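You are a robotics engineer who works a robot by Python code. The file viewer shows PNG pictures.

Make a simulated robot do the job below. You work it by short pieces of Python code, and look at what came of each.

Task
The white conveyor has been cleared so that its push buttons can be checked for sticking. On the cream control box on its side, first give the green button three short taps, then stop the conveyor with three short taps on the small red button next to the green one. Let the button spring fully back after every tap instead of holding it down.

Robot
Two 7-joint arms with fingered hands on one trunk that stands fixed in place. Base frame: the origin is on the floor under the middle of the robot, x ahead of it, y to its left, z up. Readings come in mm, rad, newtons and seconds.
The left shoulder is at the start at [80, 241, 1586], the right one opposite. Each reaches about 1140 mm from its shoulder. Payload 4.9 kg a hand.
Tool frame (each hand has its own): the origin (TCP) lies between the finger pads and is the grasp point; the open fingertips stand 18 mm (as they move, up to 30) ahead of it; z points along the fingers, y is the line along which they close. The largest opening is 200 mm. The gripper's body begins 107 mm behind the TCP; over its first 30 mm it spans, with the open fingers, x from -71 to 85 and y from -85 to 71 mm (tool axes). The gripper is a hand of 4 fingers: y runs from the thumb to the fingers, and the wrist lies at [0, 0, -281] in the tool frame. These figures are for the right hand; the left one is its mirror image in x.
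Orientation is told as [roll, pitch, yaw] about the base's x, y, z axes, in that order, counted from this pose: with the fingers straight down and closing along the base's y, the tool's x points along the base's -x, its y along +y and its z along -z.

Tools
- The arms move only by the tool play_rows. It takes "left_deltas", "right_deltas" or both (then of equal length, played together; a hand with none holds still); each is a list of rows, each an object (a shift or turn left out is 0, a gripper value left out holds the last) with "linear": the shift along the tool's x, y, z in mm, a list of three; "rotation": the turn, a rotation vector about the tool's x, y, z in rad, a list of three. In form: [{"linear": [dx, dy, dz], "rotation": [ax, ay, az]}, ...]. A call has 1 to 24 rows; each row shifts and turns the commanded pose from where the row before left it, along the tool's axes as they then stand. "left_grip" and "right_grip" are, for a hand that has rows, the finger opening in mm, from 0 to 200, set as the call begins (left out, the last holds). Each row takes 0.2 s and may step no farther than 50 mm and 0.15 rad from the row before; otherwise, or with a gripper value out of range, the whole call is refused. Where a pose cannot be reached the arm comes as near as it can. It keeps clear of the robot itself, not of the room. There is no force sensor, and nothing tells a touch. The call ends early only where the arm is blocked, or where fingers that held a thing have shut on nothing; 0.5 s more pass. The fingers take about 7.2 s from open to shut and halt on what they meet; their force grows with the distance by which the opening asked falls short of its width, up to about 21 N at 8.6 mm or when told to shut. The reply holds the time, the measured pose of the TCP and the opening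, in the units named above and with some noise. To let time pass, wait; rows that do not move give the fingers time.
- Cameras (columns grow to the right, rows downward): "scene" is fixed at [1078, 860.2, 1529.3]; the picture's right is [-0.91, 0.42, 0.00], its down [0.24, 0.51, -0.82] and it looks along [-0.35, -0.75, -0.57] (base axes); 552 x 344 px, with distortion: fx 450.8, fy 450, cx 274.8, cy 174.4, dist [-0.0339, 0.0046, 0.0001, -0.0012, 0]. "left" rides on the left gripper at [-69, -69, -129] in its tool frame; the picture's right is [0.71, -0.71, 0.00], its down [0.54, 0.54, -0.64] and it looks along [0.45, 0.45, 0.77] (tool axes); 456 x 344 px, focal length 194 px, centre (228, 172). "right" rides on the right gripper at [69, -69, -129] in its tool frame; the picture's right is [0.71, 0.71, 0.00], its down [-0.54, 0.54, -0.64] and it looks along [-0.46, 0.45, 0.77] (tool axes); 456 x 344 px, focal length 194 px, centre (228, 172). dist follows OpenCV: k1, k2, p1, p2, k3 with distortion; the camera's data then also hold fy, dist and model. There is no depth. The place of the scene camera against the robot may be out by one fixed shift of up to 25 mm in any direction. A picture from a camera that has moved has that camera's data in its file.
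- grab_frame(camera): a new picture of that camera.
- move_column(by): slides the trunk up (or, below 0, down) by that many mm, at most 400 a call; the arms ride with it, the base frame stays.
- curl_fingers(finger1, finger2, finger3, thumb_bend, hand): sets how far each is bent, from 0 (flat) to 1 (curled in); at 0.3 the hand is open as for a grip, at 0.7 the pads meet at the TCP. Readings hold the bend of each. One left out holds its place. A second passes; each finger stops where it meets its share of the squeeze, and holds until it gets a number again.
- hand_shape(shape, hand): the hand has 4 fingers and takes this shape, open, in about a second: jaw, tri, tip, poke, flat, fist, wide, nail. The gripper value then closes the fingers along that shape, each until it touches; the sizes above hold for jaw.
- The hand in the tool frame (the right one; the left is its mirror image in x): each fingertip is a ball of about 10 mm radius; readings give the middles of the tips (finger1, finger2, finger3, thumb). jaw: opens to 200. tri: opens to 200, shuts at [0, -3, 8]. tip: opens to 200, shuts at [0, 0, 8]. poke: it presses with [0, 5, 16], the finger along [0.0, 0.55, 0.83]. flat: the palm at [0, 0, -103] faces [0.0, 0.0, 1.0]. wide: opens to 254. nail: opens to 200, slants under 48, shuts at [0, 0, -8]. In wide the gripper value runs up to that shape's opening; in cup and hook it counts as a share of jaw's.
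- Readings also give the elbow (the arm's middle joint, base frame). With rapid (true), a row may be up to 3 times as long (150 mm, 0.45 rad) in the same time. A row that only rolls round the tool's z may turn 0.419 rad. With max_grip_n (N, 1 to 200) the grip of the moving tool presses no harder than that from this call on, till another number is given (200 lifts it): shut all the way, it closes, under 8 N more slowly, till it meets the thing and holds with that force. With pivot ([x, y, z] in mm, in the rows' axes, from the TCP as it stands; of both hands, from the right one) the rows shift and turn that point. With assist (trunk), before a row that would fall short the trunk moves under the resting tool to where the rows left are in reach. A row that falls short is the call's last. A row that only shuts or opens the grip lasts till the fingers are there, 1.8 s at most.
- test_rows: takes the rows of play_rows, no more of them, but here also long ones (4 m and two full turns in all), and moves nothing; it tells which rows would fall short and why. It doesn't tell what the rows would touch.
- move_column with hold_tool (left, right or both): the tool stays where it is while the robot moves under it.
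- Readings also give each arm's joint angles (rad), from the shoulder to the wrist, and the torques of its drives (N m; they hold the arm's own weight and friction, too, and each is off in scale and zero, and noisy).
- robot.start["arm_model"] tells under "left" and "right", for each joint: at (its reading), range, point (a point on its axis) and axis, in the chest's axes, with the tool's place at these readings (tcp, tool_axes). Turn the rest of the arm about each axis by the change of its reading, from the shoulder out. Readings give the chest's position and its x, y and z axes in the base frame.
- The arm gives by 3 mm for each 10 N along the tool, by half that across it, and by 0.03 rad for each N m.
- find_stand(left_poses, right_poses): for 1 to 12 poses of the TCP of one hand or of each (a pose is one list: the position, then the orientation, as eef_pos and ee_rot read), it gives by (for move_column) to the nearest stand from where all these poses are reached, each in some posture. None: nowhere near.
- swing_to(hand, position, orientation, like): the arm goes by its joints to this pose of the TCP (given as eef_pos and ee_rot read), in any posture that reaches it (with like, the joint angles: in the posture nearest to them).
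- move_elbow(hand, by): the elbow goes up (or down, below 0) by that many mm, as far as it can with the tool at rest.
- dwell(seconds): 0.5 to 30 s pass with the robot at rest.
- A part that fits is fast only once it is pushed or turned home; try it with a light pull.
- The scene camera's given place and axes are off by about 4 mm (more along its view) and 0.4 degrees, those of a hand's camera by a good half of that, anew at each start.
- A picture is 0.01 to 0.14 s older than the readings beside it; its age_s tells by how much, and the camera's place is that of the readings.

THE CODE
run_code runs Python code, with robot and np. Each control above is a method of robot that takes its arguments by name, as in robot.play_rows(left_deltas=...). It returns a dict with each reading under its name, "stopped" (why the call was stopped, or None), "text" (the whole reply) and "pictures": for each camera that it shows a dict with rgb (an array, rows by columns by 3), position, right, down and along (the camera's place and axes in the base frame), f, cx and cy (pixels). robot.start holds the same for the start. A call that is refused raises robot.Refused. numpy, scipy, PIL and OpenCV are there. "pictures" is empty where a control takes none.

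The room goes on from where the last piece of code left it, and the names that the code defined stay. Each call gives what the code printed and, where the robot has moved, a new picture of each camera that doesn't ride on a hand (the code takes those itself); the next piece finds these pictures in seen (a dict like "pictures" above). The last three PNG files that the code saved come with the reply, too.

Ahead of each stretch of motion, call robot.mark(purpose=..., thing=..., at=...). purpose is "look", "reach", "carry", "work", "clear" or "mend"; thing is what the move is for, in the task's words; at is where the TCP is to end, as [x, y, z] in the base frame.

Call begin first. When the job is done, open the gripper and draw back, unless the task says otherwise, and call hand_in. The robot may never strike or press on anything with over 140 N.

Request:
begin()

```text
The code runs in /workdir/runs/start0.
clock: 0.0
left_eef_pos: [536.8, 239.0, 966.2]
left_ee_rot: [-0.001, 0.002, 0.0]
left_grip_width: 199.7
left_shape: jaw
left_bend: [0.3, 0.3, 0.3, 0.3]
left_fingertips: [[-109.8, -0.1, 7.7], [-0.5, 109.7, 7.8], [109.6, 0.7, 8.6], [0.0, -110.0, 7.8]]
left_joint angles: [0.024, 0.026, -0.03, 1.909, 0.0, -1.932, 1.576]
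left_joint torques: [2.46, 16.41, -0.77, 12.45, -0.09, 0.01, -0.04]
left_elbow: [134.8, 240.7, 1140.0]
right_eef_pos: [546.1, -217.1, 987.5]
right_ee_rot: [0.0, 0.001, 0.0]
right_grip_width: 200.2
right_shape: jaw
right_bend: [0.3, 0.3, 0.3, 0.3]
right_fingertips: [[108.8, -0.2, 8.0], [-0.2, 108.6, 8.2], [-109.1, 0.0, 7.8], [-0.2, -109.7, 8.2]]
right_joint angles: [0.035, 0.059, -0.091, 1.923, 0.005, -1.983, -1.513]
right_joint torques: [-0.37, 19.99, 0.68, 12.17, -0.04, -0.2, 0.37]
right_elbow: [150.2, -239.8, 1140.9]
trunk travel left (down, up): [-604.0, 236.0]
chest position: [4.3, -0.8, 1586.3]
chest axes: [[1.0, 0.0, -0.0029], [0.0, 1.0, 0.0], [0.0029, 0.0, 1.0]]
at 0 s; pictures: scene
```

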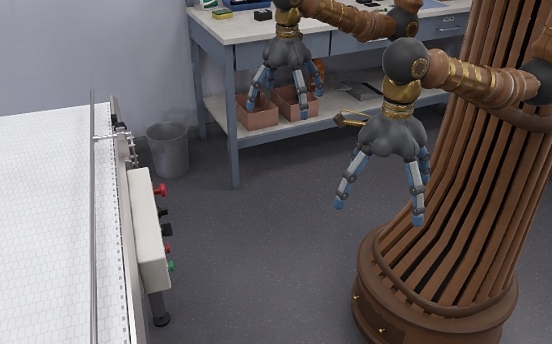

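```python
from PIL import Image
import json
print(robot.start.keys())
print(robot.start['arm_model'])
P={}
for c in ['scene','left','right']:
    r=robot.grab_frame(camera=c)
    p=r['pictures'][c]; P[c]=p
    print(c,{k:v for k,v in p.items() if k!='rgb'})
    im=Image.fromarray(p['rgb']); im=im.resize((im.width*3,im.height*3),Image.LANCZOS); im.save(f'{c}0.png')
```

```text
dict_keys(['stopped', 'text', 'clock', 'left_eef_pos', 'left_ee_rot', 'left_grip_width', 'left_shape', 'left_bend', 'left_fingertips', 'left_joint angles', 'left_joint torques', 'left_elbow', 'right_eef_pos', 'right_ee_rot', 'right_grip_width', 'right_shape', 'right_bend', 'right_fingertips', 'right_joint angles', 'right_joint torques', 'right_elbow', 'trunk travel left (down, up)', 'chest position', 'chest axes', 'pictures', 'arm_model'])
{'left': {'at': [0.02426, 0.02566, -0.02915, 1.90904, 0.0007, -1.93278, 1.57621], 'range': [[-1.8675, 1.8675], [-1.15192, 2.16421], [-2.56563, 2.56563], [0.03491, 2.56563], [-2.86234, 2.86234], [-2.00713, 2.00713], [-3.00197, 3.00197]], 'point': [[75.0, 240.9, 110.7], [75.3, 240.9, 0.4], [79.2, 241.0, -133.7], [129.5, 241.0, -445.5], [267.6, 240.3, -436.7], [529.7, 238.9, -336.1], [530.0, 238.9, -406.1]], 'axis': [[-0.0029, 0.0, 1.0], [0.0242, -0.9997, 0.0], [-0.0285, -0.0007, 0.9996], [-0.005, -1.0, -0.0008], [-0.9335, 0.005, -0.3587], [-0.0053, -1.0, -0.0001], [-0.0049, -0.0001, 1.0]], 'slides': [False, False, False, False, False, False, False], 'tcp': [531.0, 238.9, -616.8], 'tool_axes': [[-1.0, -0.0001, -0.0049], [-0.0001, 1.0, 0.0001], [0.0049, 0.0001, -1.0]]}, 'right': {'at': [0.03456, 0.06004, -0.09023, 1.92405, 0.00576, -1.98217, -1.51285], 'range': [[-1.8675, 1.8675], [-1.15192, 2.16421], [-2.56563, 2.56563], [0.03491, 2.56563], [-2.86234, 2.86234], [-2.00713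, 2.00713], [-3.00197, 3.00197]], 'point': [[75.0, -241.0, 110.7], [75.3, -241.0, 0.4], [83.8, -241.3, -133.5], [144.7, -239.6, -443.4], [282.1, -231.9, -427.8], [538.4, -217.0, -314.4], [538.7, -217.0, -384.4]], 'axis': [[0.0029, 0.0, -1.0], [-0.0345, -0.9994, -0.0001], [0.0629, -0.002, -0.998], [0.0555, -0.9984, 0.0055], [0.9132, 0.053, 0.4041], [0.0578, -0.9983, 0.0003], [0.0048, 0.0, -1.0]], 'slides': [False, False, False, False, False, False, False], 'tcp': [539.7, -217.0, -595.1], 'tool_axes': [[-1.0, 0.0, -0.0048], [0.0, 1.0, 0.0], [0.0048, 0.0, -1.0]]}}
scene {'position': array([1078. ,  860.2, 1529.3]), 'right': array([-0.907 ,  0.4211,  0.    ]), 'down': array([ 0.2382,  0.513 , -0.8247]), 'along': array([-0.3473, -0.748 , -0.5656]), 'f': 450.8, 'cx': 274.8, 'cy': 174.4, 'fy': 450.0, 'dist': array([-0.0339,  0.0046,  0.0001, -0.0012,  0.    ]), 'model': 'radial', 'age_s': 0.085}
left {'position': array([ 606.3,  169.3, 1094. ]), 'right': array([-0.7074, -0.7068,  0.0013]), 'down': array([-0.54  ,  0.5416,  0.6442]), 'along': array([-0.456 ,  0.455 , -0.7649]), 'f': 193.7, 'cx': 228.0, 'cy': 172.0, 'age_s': 0.083}
right {'position': array([ 474.7, -286.4, 1116.7]), 'right': array([-0.7063,  0.7079,  0.0016]), 'down': array([0.5438, 0.5411, 0.6414]), 'along': array([ 0.4532,  0.454 , -0.7671]), 'f': 193.7, 'cx': 228.0, 'cy': 172.0, 'age_s': 0.075}
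at 0 s; pictures: scene0.png, left0.png, right0.png
```

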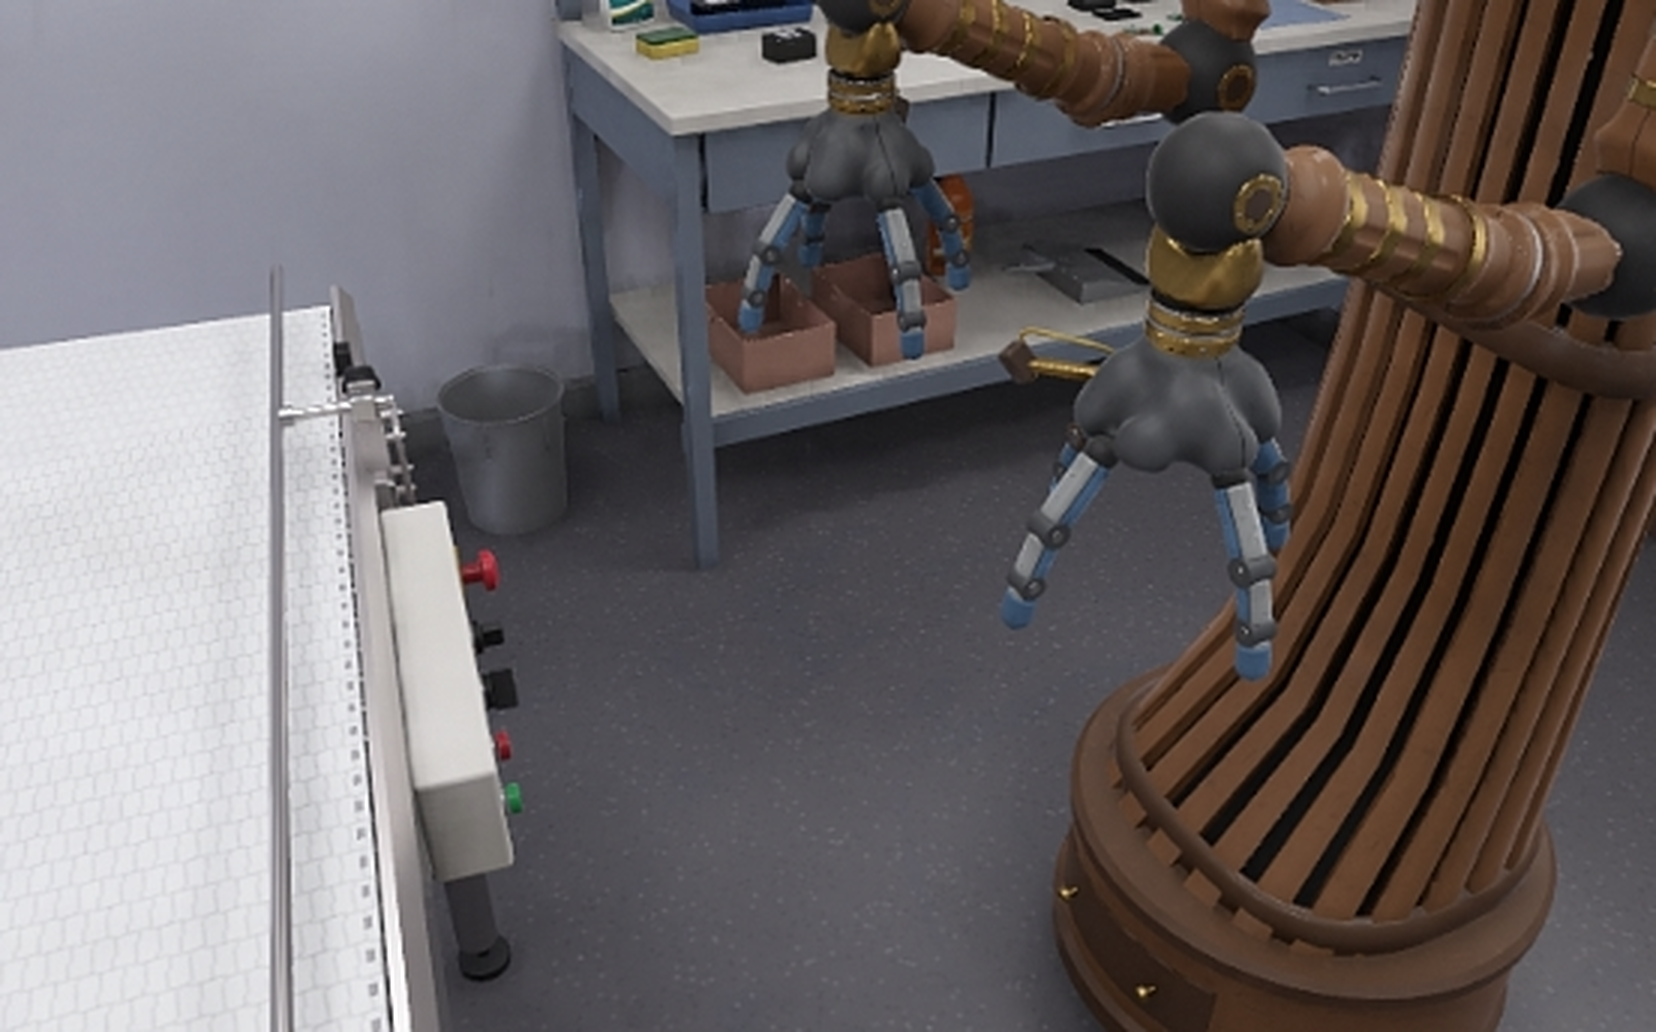

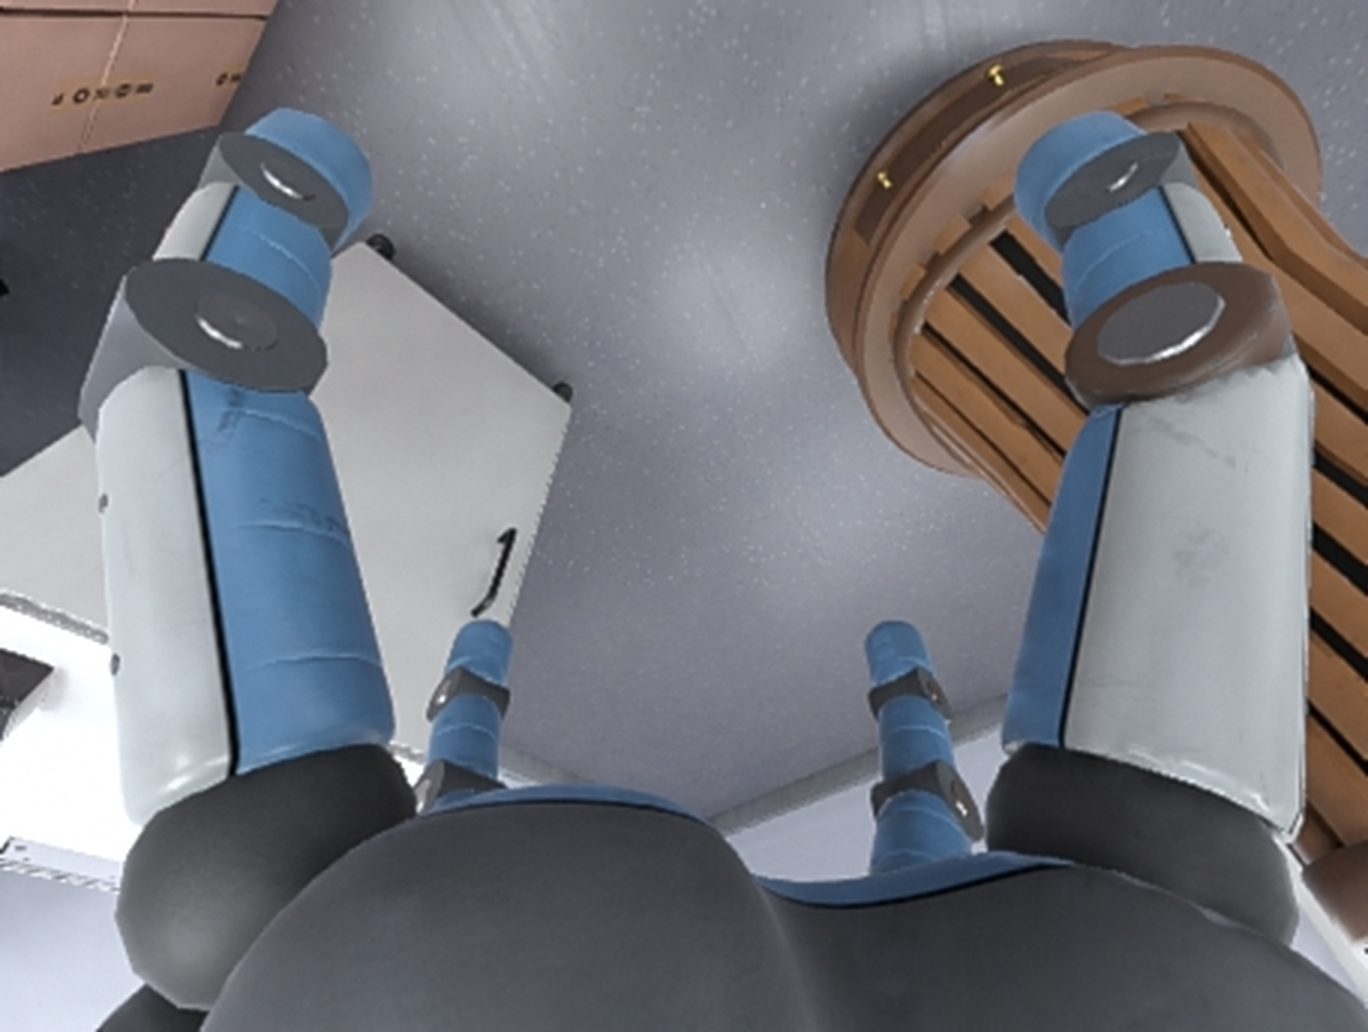

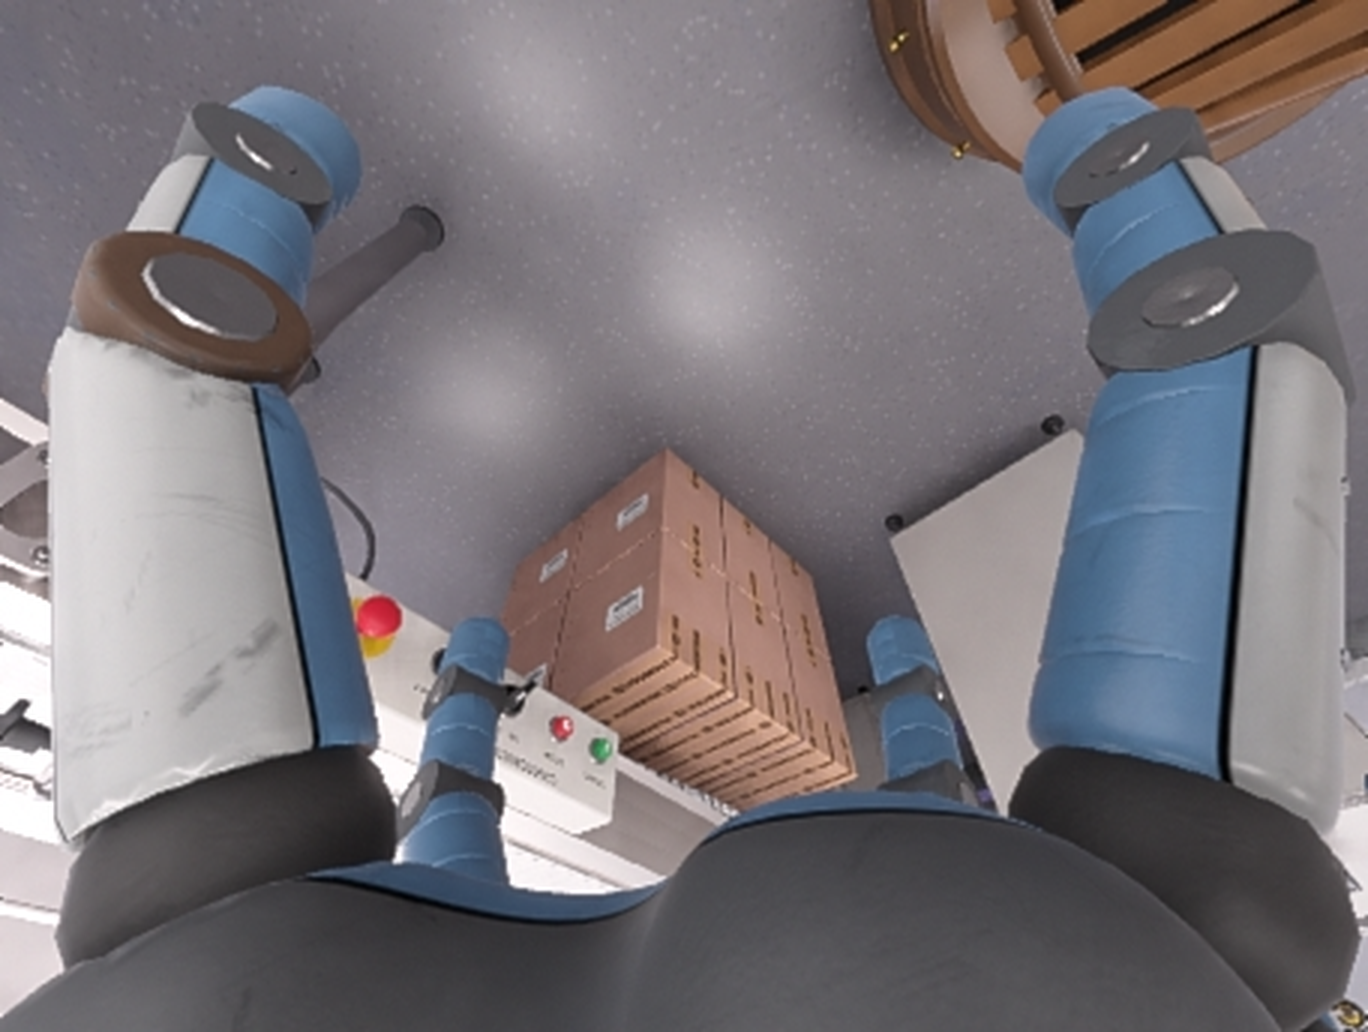

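```python
import cv2
from scipy.spatial.transform import Rotation as Rot
def avg(c,n=6):
    ims=[];ps=[]
    for i in range(n):
        p=robot.grab_frame(camera=c)['pictures'][c]; ims.append(p['rgb'].astype(float)); ps.append(p)
    p=dict(ps[0]); p['rgb']=np.mean(ims,0).round().astype(np.uint8)
    for k in ['position','right','down','along']: p[k]=np.mean([q[k] for q in ps],0)
    return p
def crop(p,x0,y0,x1,y1,s,name):
    im=Image.fromarray(p['rgb'][y0:y1,x0:x1]).resize(((x1-x0)*s,(y1-y0)*s),Image.BICUBIC); im.save(name)
def ray(p,u,v):
    if 'dist' in p:
        K=np.array([[p['f'],0,p['cx']],[0,p['fy'],p['cy']],[0,0,1]])
        x,y=cv2.undistortPoints(np.array([[[u,v]]],float),K,np.array(p['dist']))[0,0]
    else: x,y=(u-p['cx'])/p['f'],(v-p['cy'])/p['f']
    d=p['along']+x*p['right']+y*p['down']; return np.array(p['position']),d/np.linalg.norm(d)
def proj(p,X):
    d=np.array(X,float)-p['position']; c=np.array([d@p['right'],d@p['down'],d@p['along']])
    if 'dist' in p:
        K=np.array([[p['f'],0,p['cx']],[0,p['fy'],p['cy']],[0,0,1]])
        return cv2.projectPoints(c[None],np.zeros(3),np.zeros(3),K,np.array(p['dist']))[0][0,0]
    return np.array([p['cx']+p['f']*c[0]/c[2],p['cy']+p['f']*c[1]/c[2]])
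def tri(rs):
    A=np.zeros((3,3));b=np.zeros(3)
    for o,d in rs:
        M=np.eye(3)-np.outer(d,d);A+=M;b+=M@o
    X=np.linalg.solve(A,b)
    return X,[np.linalg.norm(np.cross(X-o,d)) for o,d in rs]
S0=avg('scene');R0=avg('right')
crop(S0,115,155,195,305,8,'a.png'); crop(R0,105,180,225,290,10,'b.png')
```

```text
at 0 s; pictures: a.png, b.png
```

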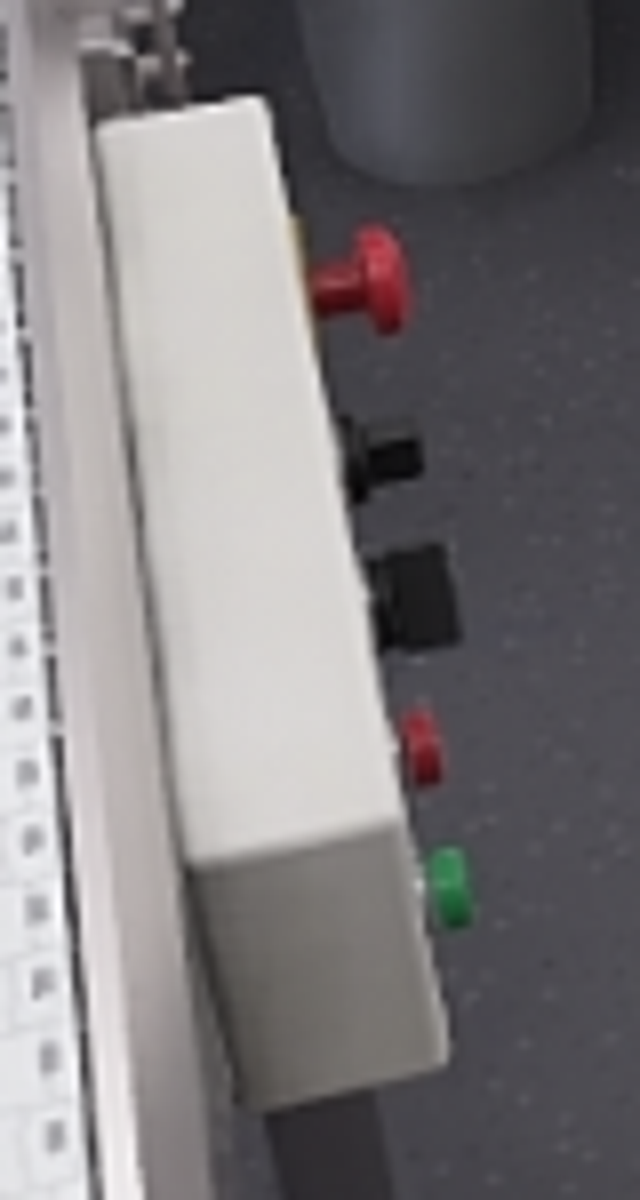

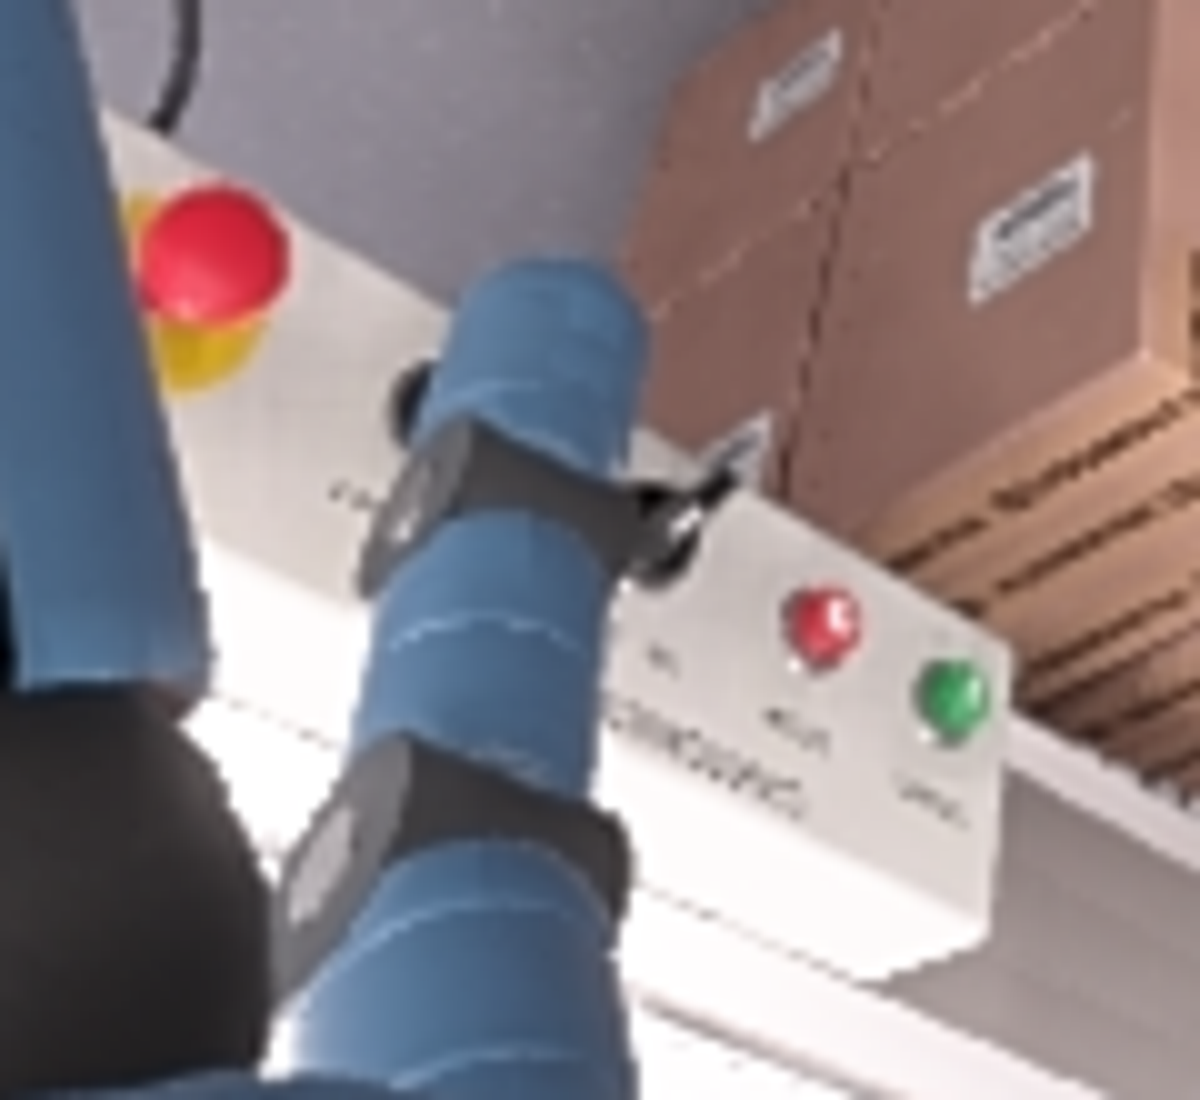

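```python
def sa(x,y): return (115+x/8-.5,155+y/8-.5)
def rb(x,y): return (105+x/10-.5,180+y/10-.5)
pts={'green':(sa(458,887),rb(955,694)),'red':(sa(430,748),rb(825,622)),'estop':(sa(392,279),rb(215,255)),
'topfrontL':(sa(400,818),rb(985,930)),'botfrontL':(sa(450,1062),rb(1012,648)),'topbackL':(sa(190,864),rb(868,984))}
for k,(a,b) in pts.items():
    X,e=tri([ray(S0,*a),ray(R0,*b)]);print(k,X.round(1),np.round(e,1))
R_base=np.diag([-1.,1,-1])
def Rm(rpy): return Rot.from_euler('xyz',rpy).as_matrix()@R_base
def rpy(R): return Rot.from_matrix(R@R_base.T).as_euler('xyz')
from PIL import ImageDraw
s=5
im=Image.fromarray(S0['rgb'][40:240,220:460]).resize((240*s,200*s),Image.BICUBIC);d=ImageDraw.Draw(im)
st=robot.start
for h in ['left','right']:
    for t in st[h+'_fingertips']:
        X=np.array(st[h+'_eef_pos'])+Rm(st[h+'_ee_rot'])@np.array(t);u,v=proj(S0,X)
        x,y=(u+.5-220)*s,(v+.5-40)*s;d.ellipse([x-3,y-3,x+3,y+3],fill='red');print(h,X.round(),u,v)
im.save('a.png')
```

```text
green [986.1  92.9 773.5] [3.5 3.5]
red [979.5  32.7 773.7] [3.8 3.8]
estop [ 934.7 -197.   782.4] [4. 4.]
topfrontL [1001.4  126.5  837.4] [2.8 2.8]
botfrontL [1000.2  125.4  738.5] [2.2 2.2]
topbackL [1056.4  121.9  839.7] [3.3 3.3]
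left [647. 239. 958.] 337.06752895879066 198.09919286382012
left [537. 349. 958.] 412.95243273965696 214.38914719822384
left [427. 240. 958.] 420.4633795385723 173.5006806940219
left [537. 129. 959.] 352.6491902007144 160.2566859646828
right [ 437. -217.  980.] 317.574960509574 89.87144391065098
right [ 546. -108.  979.] 302.2229830606396 111.76897694392302
right [ 655. -217.  980.] 249.77385736276094 103.22729875241585
right [ 546. -327.  979.] 269.0556997174931 82.81610981907122
at 0 s; pictures: a.png
```

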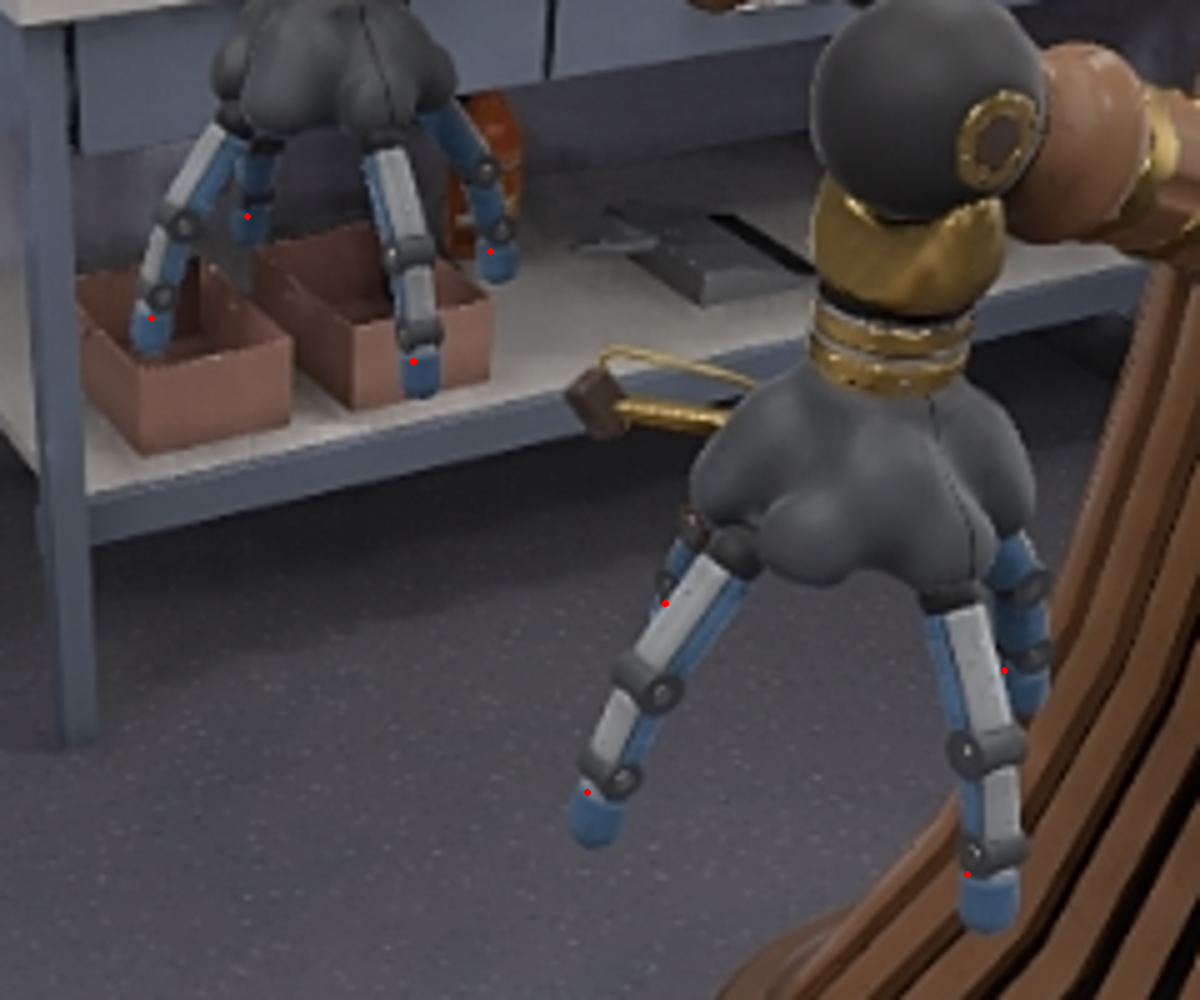

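```python
from scipy.optimize import least_squares
def tipw(st,h,i): return np.array(st[h+'_eef_pos'])+Rm(st[h+'_ee_rot'])@np.array(st[h+'_fingertips'][i])
obsS=[(tipw(st,'left',0),(595,824)),(tipw(st,'left',1),(989,907)),(tipw(st,'left',2),(1025,694)),(tipw(st,'right',0),(498,266)),(tipw(st,'right',1),(420,380)),(tipw(st,'right',2),(150,337)),(tipw(st,'right',3),(250,230))]
obsS=[(X,np.array([220+a/5-.5,40+b/5-.5])) for X,(a,b) in obsS]
def adj(p,x):
    q=dict(p);q['position']=p['position']+x[:3];R=Rot.from_rotvec(x[3:6]).as_matrix()
    for k in ['right','down','along']: q[k]=R@p[k]
    return q
def res(x):
    q=adj(S0,x);return np.concatenate([(proj(q,X)-uv)/0.5 for X,uv in obsS]+[x[:3]/15,x[3:]/0.005])
sol=least_squares(res,np.zeros(6));print(sol.x,sol.fun.round(1));xs=sol.x
S0c=adj(S0,xs)
W={}
for k,(a,b) in pts.items():
    X,e=tri([ray(S0c,*a),ray(R0,*b)]);W[k]=X;print(k,X.round(1),np.round(e,1))
def onz(p,uv,z):
    o,d=ray(p,*uv);return o+d*(z-o[2])/d[2]
zt=W['topfrontL'][2]
A=onz(S0c,sa(400,818),zt);B=onz(S0c,sa(263,95),zt);C=onz(S0c,sa(97,124),zt);D=onz(S0c,sa(190,864),zt)
print(A,B,C,D,np.degrees(np.arctan2(*(A-B)[:2])),np.degrees(np.arctan2(*(D-C)[:2])))
# rail direction
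a=onz(S0c,(277/3,270/3),930);b=onz(S0c,(282/3,1030/3),930);print(a,b,np.degrees(np.arctan2(*(b-a)[:2])))
```

```text
[-1.21992558e+01 -2.01634282e+01 -5.73011946e+00 -4.65863076e-03
 -2.13765764e-03  1.61982970e-03] [ 1.1 -0.1 -0.5  0.3 -0.3  0.4 -0.6  0.1 -0.5 -0.5  0.7 -0.6  0.   0.4
 -0.8 -1.3 -0.4 -0.9 -0.4  0.3]
green [976.4  83.1 782.3] [0.9 0.9]
red [970.   24.1 782.8] [1.1 1.1]
estop [ 926.3 -200.7  792. ] [0.5 0.5]
topfrontL [991.4 116.1 844.8] [0.3 0.3]
botfrontL [990.4 114.9 747.9] [0.3 0.3]
topbackL [1045.6  111.8  847.1] [0.7 0.7]
[991.1568236  116.48607705 844.7946814 ] [ 951.43825098 -250.921635    844.7946814 ] [1006.74918171 -256.96437281  844.7946814 ] [1045.07541268  110.15380064  844.7946814 ] 6.169993199770706 5.959948318440594
[1035.46308185 -650.7813329   930.        ] [1142.29198806  345.91509319  930.        ] 6.1177770812185335
at 0 s; pictures: none, as the robot has not moved
```

```python
yawp=np.radians(-6.1)
n=np.array([np.cos(yawp),np.sin(yawp),0]);t=np.array([-n[1],n[0],0]);up=np.array([0,0,1.])
for pit in [-90,-80,-70]:
  for yw in [-6,-25,-39]:
    o=[0,np.radians(pit),np.radians(yw)]
    poses=[list(W['green']-n*80)+o,list(W['green']+n*5)+o,list(W['red']+n*5)+o]
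    r=robot.find_stand(left_poses=[[float(a) for a in p] for p in poses]);print(pit,yw,r['text'][:200])
robot.mark(purpose='reach',thing='green button',at=[float(a) for a in (W['green']-n*90).round()])
r=robot.hand_shape(shape='poke',hand='left');print(r['text'])
L=avg('left',2);crop(L,0,0,456,344,2,'b.png');S=avg('scene',3);crop(S,310,80,470,240,6,'a.png')
```

```text
-90 -6 by: -600.0
-90 -25 by: -600.0
-90 -39 by: -600.0
-80 -6 by: -500.0
-80 -25 by: -600.0
-80 -39 by: -600.0
-70 -6 by: -500.0
-70 -25 by: -500.0
-70 -39 by: -600.0
clock: 1.6
left_eef_pos: [536.8, 238.9, 966.0]
left_ee_rot: [-0.001, 0.002, 0.0]
left_grip_width: 0.0
left_shape: poke
left_bend: [0.75, 0.75, 0.76, 0.82]
left_fingertips: [[-33.1, 0.1, -37.0], [-1.1, 31.6, -36.4], [32.5, 0.7, -36.6], [0.0, 3.4, 7.5]]
left_joint angles: [0.024, 0.026, -0.03, 1.908, 0.0, -1.934, 1.576]
left_joint torques: [1.54, 16.38, -0.48, 12.37, -0.09, 0.12, 0.03]
left_elbow: [134.8, 240.7, 1140.0]
right_eef_pos: [546.2, -216.7, 987.8]
right_ee_rot: [0.0, 0.001, 0.0]
right_grip_width: 200.2
right_shape: jaw
right_bend: [0.3, 0.3, 0.3, 0.3]
right_fingertips: [[108.8, -0.2, 8.0], [-0.2, 108.6, 8.2], [-109.1, 0.0, 7.8], [-0.2, -109.7, 8.2]]
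right_joint angles: [0.033, 0.061, -0.091, 1.923, 0.005, -1.984, -1.511]
right_joint torques: [-0.29, 19.93, 0.69, 12.05, -0.03, -0.18, 0.39]
right_elbow: [148.6, -240.3, 1139.2]
trunk travel left (down, up): [-604.0, 236.0]
chest position: [4.4, -0.8, 1586.3]
chest axes: [[1.0, 0.0, -0.0029], [0.0, 1.0, 0.0], [0.0029, 0.0, 1.0]]
at 2 s; pictures: scene, b.png, a.png
```

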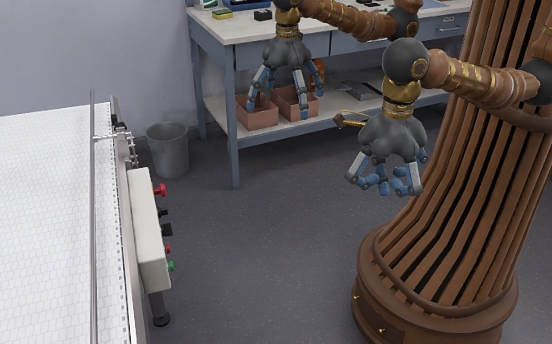

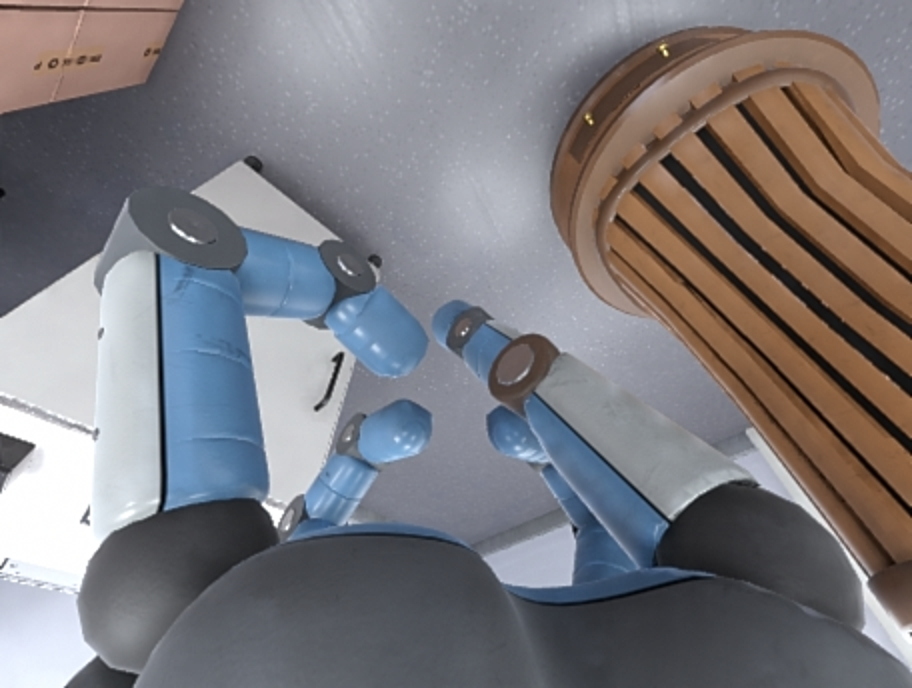

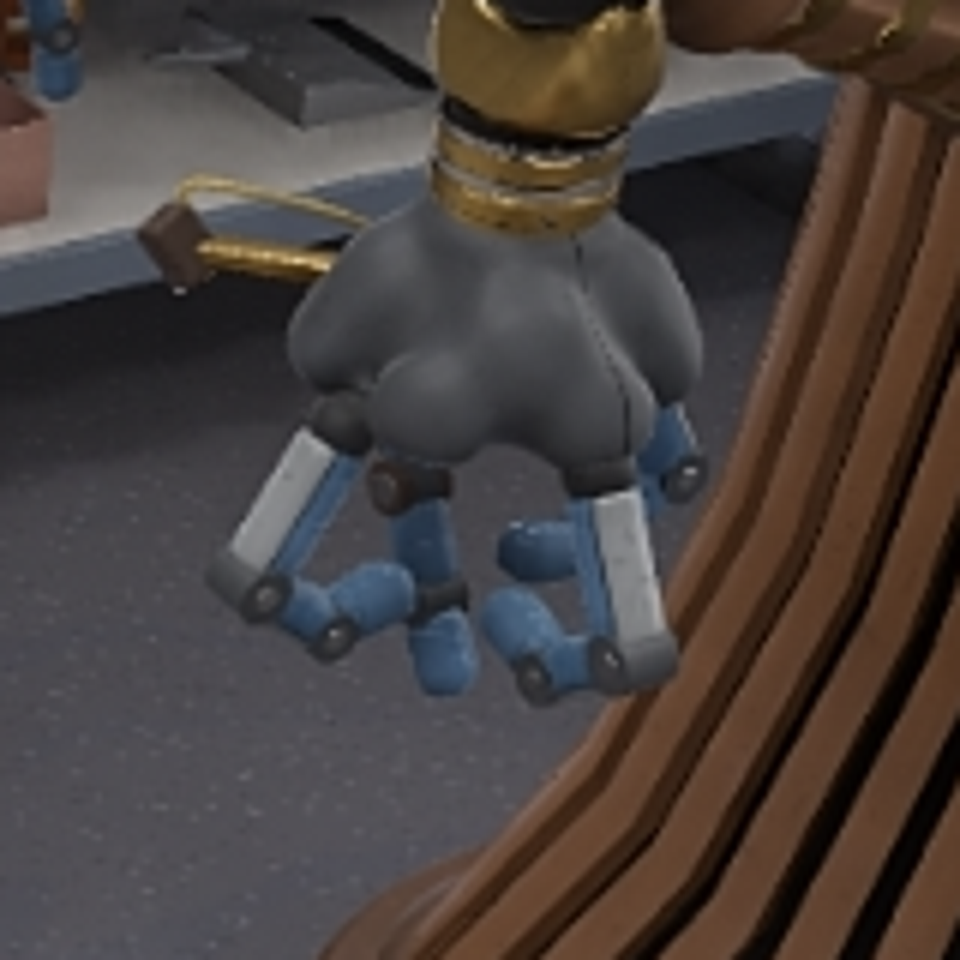

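```python
cur=r
def pose(r,h='left'): return np.array(r[h+'_eef_pos']),Rm(r[h+'_ee_rot'])
p0,Rc=pose(cur)
def tool_ray(L,p0,Rc,u,v):
    o,d=ray(L,u,v);return Rc.T@(o-p0),Rc.T@d
for nm,uv,ax,val in [('f1 pip',(193,227),1,-11),('f1 dip',(347,268),1,-10),('f1 tip',(396,345),1,0),('th pip',(517,363),0,-11),('th dip',(464,327),0,-10),('th tip',(454,321),0,0)]:
    o,d=tool_ray(L,p0,Rc,uv[0]/2-.5,uv[1]/2-.5);print(nm,(o+d*(val-o[ax])/d[ax]).round(1))
M=robot.start['arm_model']['left']
def fk(q):
    R=np.eye(3);T=np.zeros(3);pts=[]
    for i in range(7):
        a=np.array(M['axis'][i]);a=a/np.linalg.norm(a);c=np.array(M['point'][i])
        pts.append(R@c+T)
        Ri=Rot.from_rotvec(a*(q[i]-M['at'][i])).as_matrix()
        T=T+R@(c-Ri@c);R=R@Ri
    return R@np.array(M['tcp'])+T,R@np.array(M['tool_axes']).T,pts
lo,hi=np.array(M['range']).T
def ik(p,R,dz,q0):
    c=np.array([4.3,-.8,1586.3+dz])
    def f(q):
        a,b,_=fk(q);return np.concatenate([a+c-p,300*Rot.from_matrix(b@R.T).as_rotvec(),2*(q-q0)])
    s=least_squares(f,q0,bounds=(lo,hi));return s.x,np.linalg.norm(s.fun[:6]),fk(s.x)[2][3]+c
q0=np.array(cur['left_joint angles'])
for dz in [-250,-300,-350,-400,-500,-600]:
    for pit in [-90,-82]:
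        q,e,el=ik(W['red']-n*12,Rm([0,np.radians(pit),np.radians(-14)]),dz,q0);print(dz,pit,q.round(2),round(e,2),el.round())
def delta(p0,R0_,p1,R1): return {'linear':[float(a) for a in R0_.T@(p1-p0)],'rotation':[float(a) for a in Rot.from_matrix(R0_.T@R1).as_rotvec()]}
Rt=Rm([0,np.radians(-85),np.radians(-14)])
for dz in [300,350,400]:
    a=W['green']-n*100+up*dz;b=W['green']-n*5+up*dz;c=W['red']-n*5+up*dz
    print(dz,robot.test_rows(left_deltas=[delta(p0,Rc,a,Rt),delta(a,Rt,b,Rt),delta(b,Rt,c,Rt)])['text'])
```

```text
f1 pip [-83.9 -11.  -54.8]
f1 dip [-53.4 -10.  -30.7]
f1 tip [-27.1   0.  -33.8]
th pip [-11.  -33.  -55.2]
th dip [-10.  -13.7 -21.4]
th tip [0.  1.6 6.2]
-250 -90 [-0.22  0.5  -0.05  0.72  0.04  0.35  1.56] 0.13 [324. 185. 964.]
-250 -82 [-0.22  0.45 -0.03  0.9   0.02  0.08  1.56] 0.09 [306. 188. 952.]
-300 -90 [-0.22  0.43 -0.04  0.96  0.04  0.18  1.55] 0.09 [299. 191. 898.]
-300 -82 [-0.22  0.41 -0.03  1.08 -0.02 -0.07  1.6 ] 0.07 [292. 192. 894.]
-350 -90 [-0.22  0.4  -0.02  1.13  0.01  0.04  1.57] 0.07 [287. 192. 841.]
-350 -82 [-0.19  0.4  -0.07  1.23 -0.04 -0.19  1.63] 0.06 [287. 197. 841.]
-400 -90 [-0.22  0.39 -0.03  1.27 -0.02 -0.09  1.61] 0.06 [283. 194. 789.]
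-400 -82 [-0.17  0.4  -0.09  1.34 -0.03 -0.31  1.64] 0.05 [289. 200. 791.]
-500 -90 [-0.17  0.41 -0.09  1.47 -0.04 -0.32  1.64] 0.04 [294. 199. 694.]
-500 -82 [-0.16  0.44 -0.11  1.52 -0.01 -0.54  1.63] 0.04 [306. 200. 701.]
-600 -90 [-0.16  0.49 -0.11  1.61 -0.02 -0.53  1.64] 0.03 [322. 197. 611.]
-600 -82 [-0.16  0.53 -0.11  1.64 -0.   -0.74  1.63] 0.03 [339. 195. 623.]
300 every row is in reach
left fingertips at the last pose, as now bent (base frame): [[931.0, 33.0, 1120.0], [937.0, 64.0, 1087.0], [925.0, 34.0, 1055.0], [971.0, 26.0, 1084.0]]
350 every row is in reach
left fingertips at the last pose, as now bent (base frame): [[931.0, 33.0, 1170.0], [937.0, 64.0, 1137.0], [925.0, 34.0, 1105.0], [971.0, 26.0, 1134.0]]
400 every row is in reach
left fingertips at the last pose, as now bent (base frame): [[930.0, 33.0, 1220.0], [936.0, 64.0, 1187.0], [925.0, 34.0, 1155.0], [971.0, 26.0, 1184.0]]
at 2 s; pictures: scene
```

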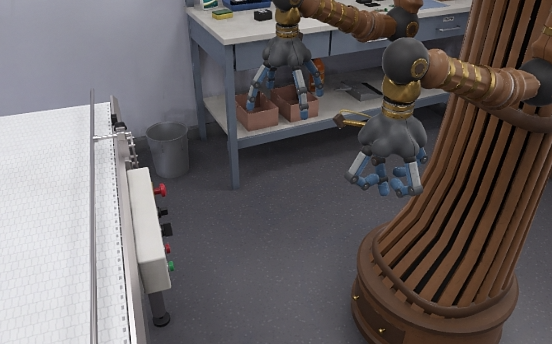

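```python
Rt=Rm([0,np.radians(-80),np.radians(-15)])
tipL=np.array([0,3.4,7.6])
def tcp_for(ball): return ball-Rt@tipL
def rows_to(p0,R0_,p1,R1,N,ease=True):
    s=np.arange(N+1)/N
    if ease:
        w=np.minimum(1,np.minimum(np.arange(N)+.7,N-np.arange(N)-.3)/2.7);s=np.concatenate([[0],np.cumsum(w)/w.sum()])
    rv=Rot.from_matrix(R0_.T@R1).as_rotvec()
    ps=[(p0+(p1-p0)*a,R0_@Rot.from_rotvec(rv*a).as_matrix()) for a in s]
    return [delta(*ps[i],*ps[i+1]) for i in range(N)]
goal=tcp_for(W['green']-n*110)
robot.mark(purpose='reach',thing='green button',at=[float(a) for a in goal.round()])
r=robot.move_column(by=-350);print(r['stopped'],r['left_eef_pos'],r['right_eef_pos'],r['chest position'])
R1=avg('right',4)
p0,Rc=pose(r)
rows=rows_to(p0,Rc,goal,Rt,13)
tr=robot.test_rows(left_deltas=rows);print(tr['text'])
if 'every row is in reach' in tr['text'] and not r['stopped']:
    r=robot.play_rows(left_deltas=rows);print(r['text'],goal);cur=r
    L1=avg('left',6);S1=avg('scene',6);st1=r
    crop(L1,0,0,456,344,3,'b.png');crop(S1,130,170,310,330,6,'a.png');crop(R1,0,0,456,344,2,'c.png')
```

```text
None [536.0, 238.6, 616.2] [545.1, -217.0, 640.1] [3.6, -0.1, 1236.4]
every row is in reach
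left fingertips at the last pose, as now bent (base frame): [[827.0, 102.0, 825.0], [830.0, 137.0, 791.0], [816.0, 105.0, 758.0], [866.0, 92.0, 783.0]]
clock: 10.0
left_eef_pos: [857.2, 93.4, 784.2]
left_ee_rot: [0.024, -1.398, -0.282]
left_grip_width: 0.0
left_shape: poke
left_bend: [0.75, 0.75, 0.75, 0.81]
left_fingertips: [[-34.5, 0.2, -39.1], [-0.3, 34.0, -39.1], [34.5, -0.3, -38.9], [1.1, -1.0, 7.6]]
left_joint angles: [-0.012, 0.133, -0.157, 1.627, 0.253, -0.367, 1.335]
left_joint torques: [1.24, 21.11, 0.07, 14.49, -0.01, 1.84, 0.02]
left_elbow: [177.8, 233.6, 796.0]
right_eef_pos: [545.3, -216.2, 636.8]
right_ee_rot: [0.0, 0.001, 0.0]
right_grip_width: 200.2
right_shape: jaw
right_bend: [0.3, 0.3, 0.3, 0.3]
right_fingertips: [[108.8, -0.2, 8.0], [-0.2, 108.6, 8.2], [-109.1, 0.0, 7.8], [-0.2, -109.7, 8.2]]
right_joint angles: [0.035, 0.061, -0.091, 1.923, 0.005, -1.983, -1.511]
right_joint torques: [-0.41, 20.43, 0.72, 12.06, -0.03, -0.19, 0.38]
right_elbow: [147.5, -242.5, 792.2]
left joints allow a turn about the tool's z of: [6.283, -3.84]
trunk travel left (down, up): [-254.0, 586.0]
chest position: [4.1, -0.4, 1236.4]
chest axes: [[1.0, 0.0, -0.0033], [0.0, 1.0, 0.0002], [0.0033, -0.0002, 1.0]] [858.95820326  93.43709731 783.63564926]
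at 10 s; pictures: scene, b.png, a.png, c.png
```

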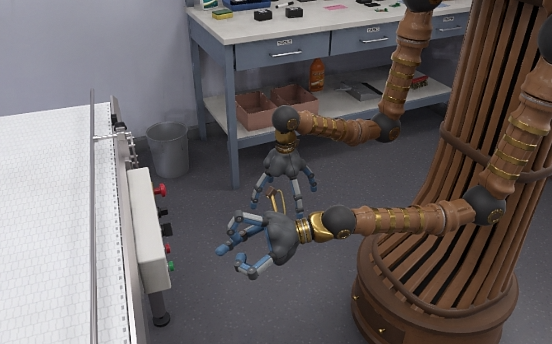

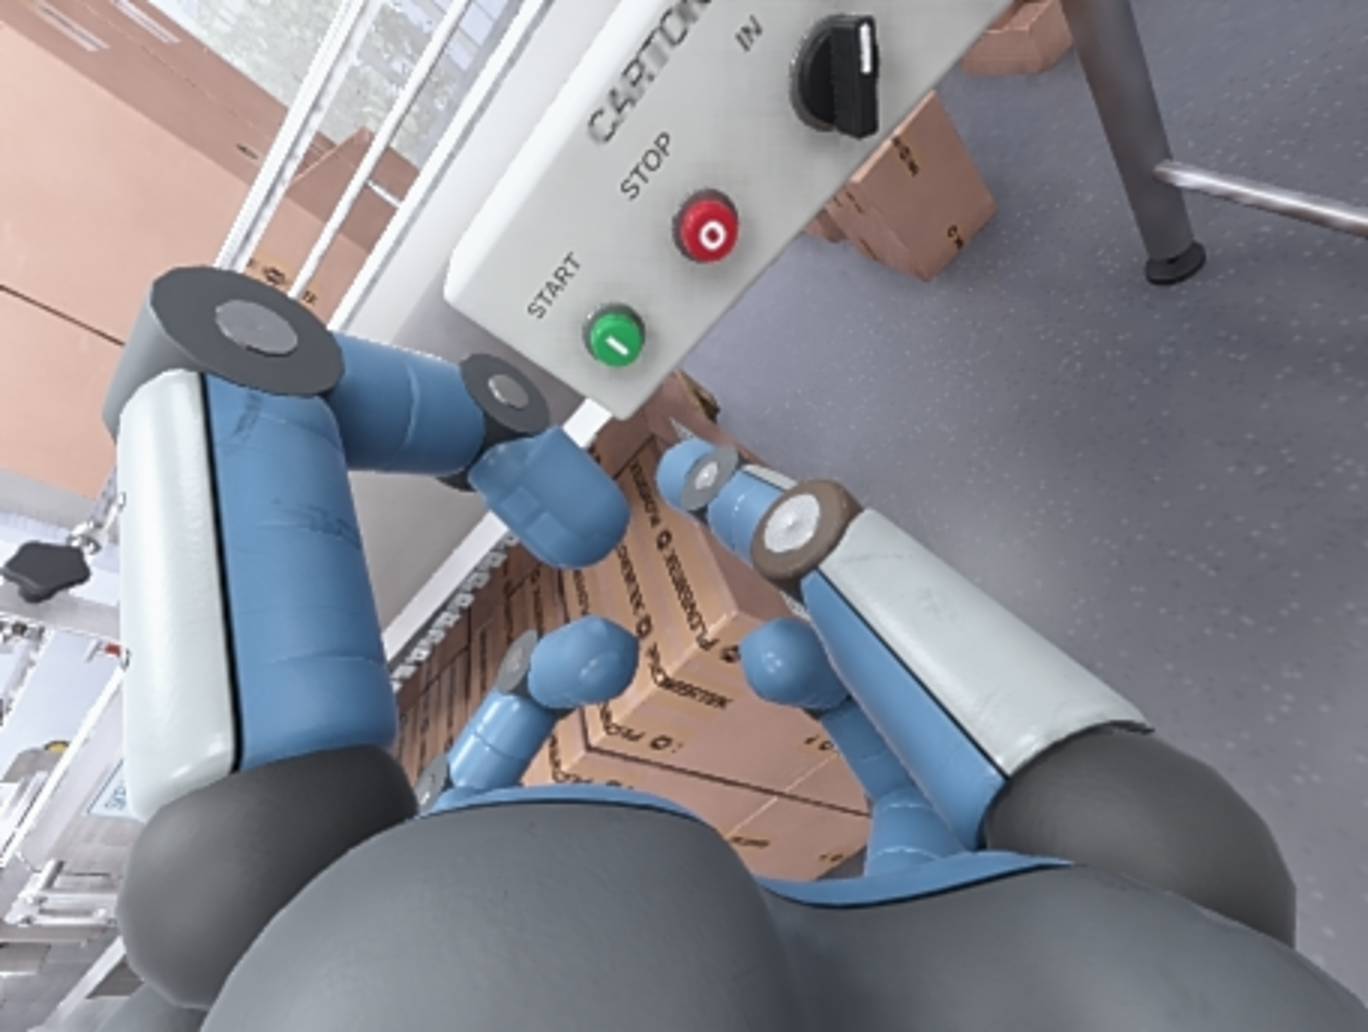

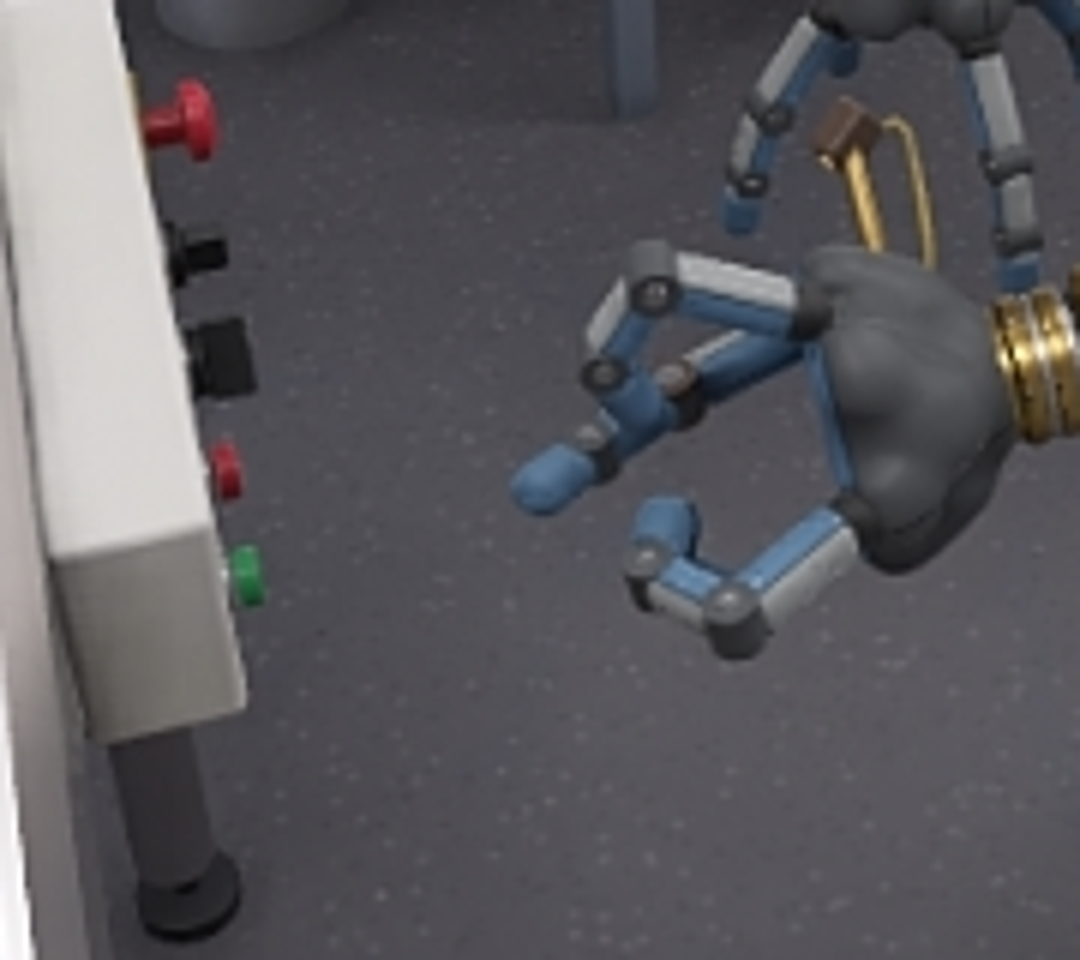

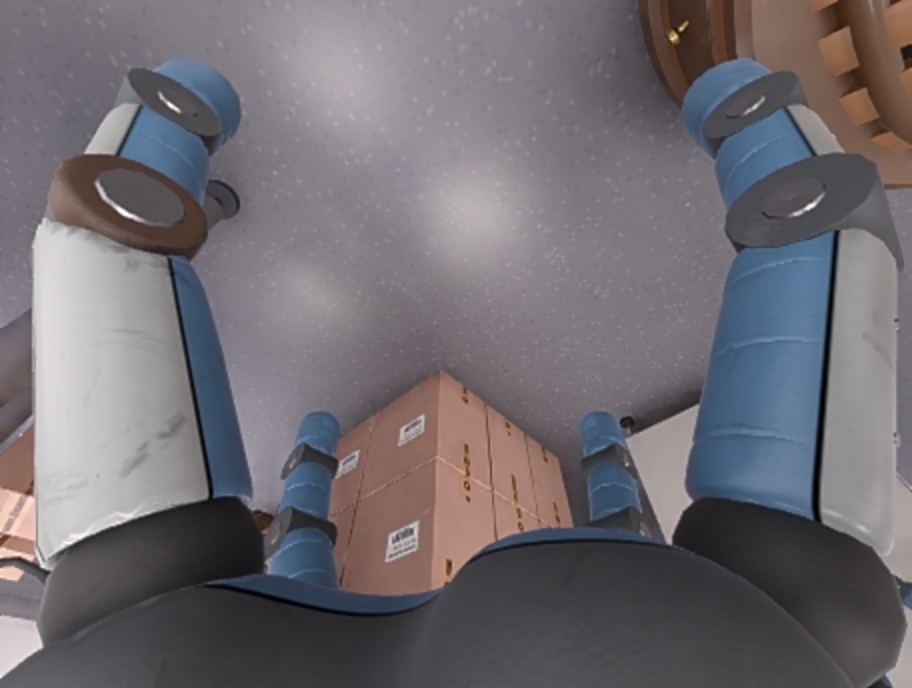

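```python
crop(L1,180,50,270,180,10,'b.png');crop(S1,155,235,235,280,16,'a.png')
rs=[robot.grab_frame(camera='left') for i in range(6)]
print(rs[0].keys())
if 'left_fingertips' in rs[0]:
    for x in rs: print(x['left_eef_pos'],x['left_fingertips'][3],x['left_joint torques'],x['clock'])
for k in ['green','red']: print(k,(proj(L1,W[k])+.5-[180,50])*10,(proj(S0c,W[k])+.5-[155,235])*16)
X=tipw(st1,'left',3);print(X,(proj(L1,X)+.5-[180,50])*10,(proj(S0c,X)+.5-[155,235])*16)
d=np.abs(S1['rgb'].astype(int)-S0['rgb'].astype(int)).mean(2);print('belt diff',d[130:340,0:85].mean(),'box',d[175:255,137:148].mean())
Image.fromarray(np.hstack([S0['rgb'][200:344,40:150],S['rgb'][200:344,40:150],S1['rgb'][200:344,40:150]])).resize((330*4,144*4),Image.BICUBIC).save('c.png')
```

```text
dict_keys(['stopped', 'text', 'taken', 'pictures'])
green [259.22028036 602.41043858] [270.63423083 491.13344873]
red [574.1912522  222.61322498] [214.01106123 212.41468321]
[864.00262663  90.57819554 781.80590507] [ 479.31545063 1087.8702625 ] [1043.30599655  291.58251198]
belt diff 0.5806909430438841 box 0.8685606060606059
at 10 s; pictures: b.png, a.png, c.png
```

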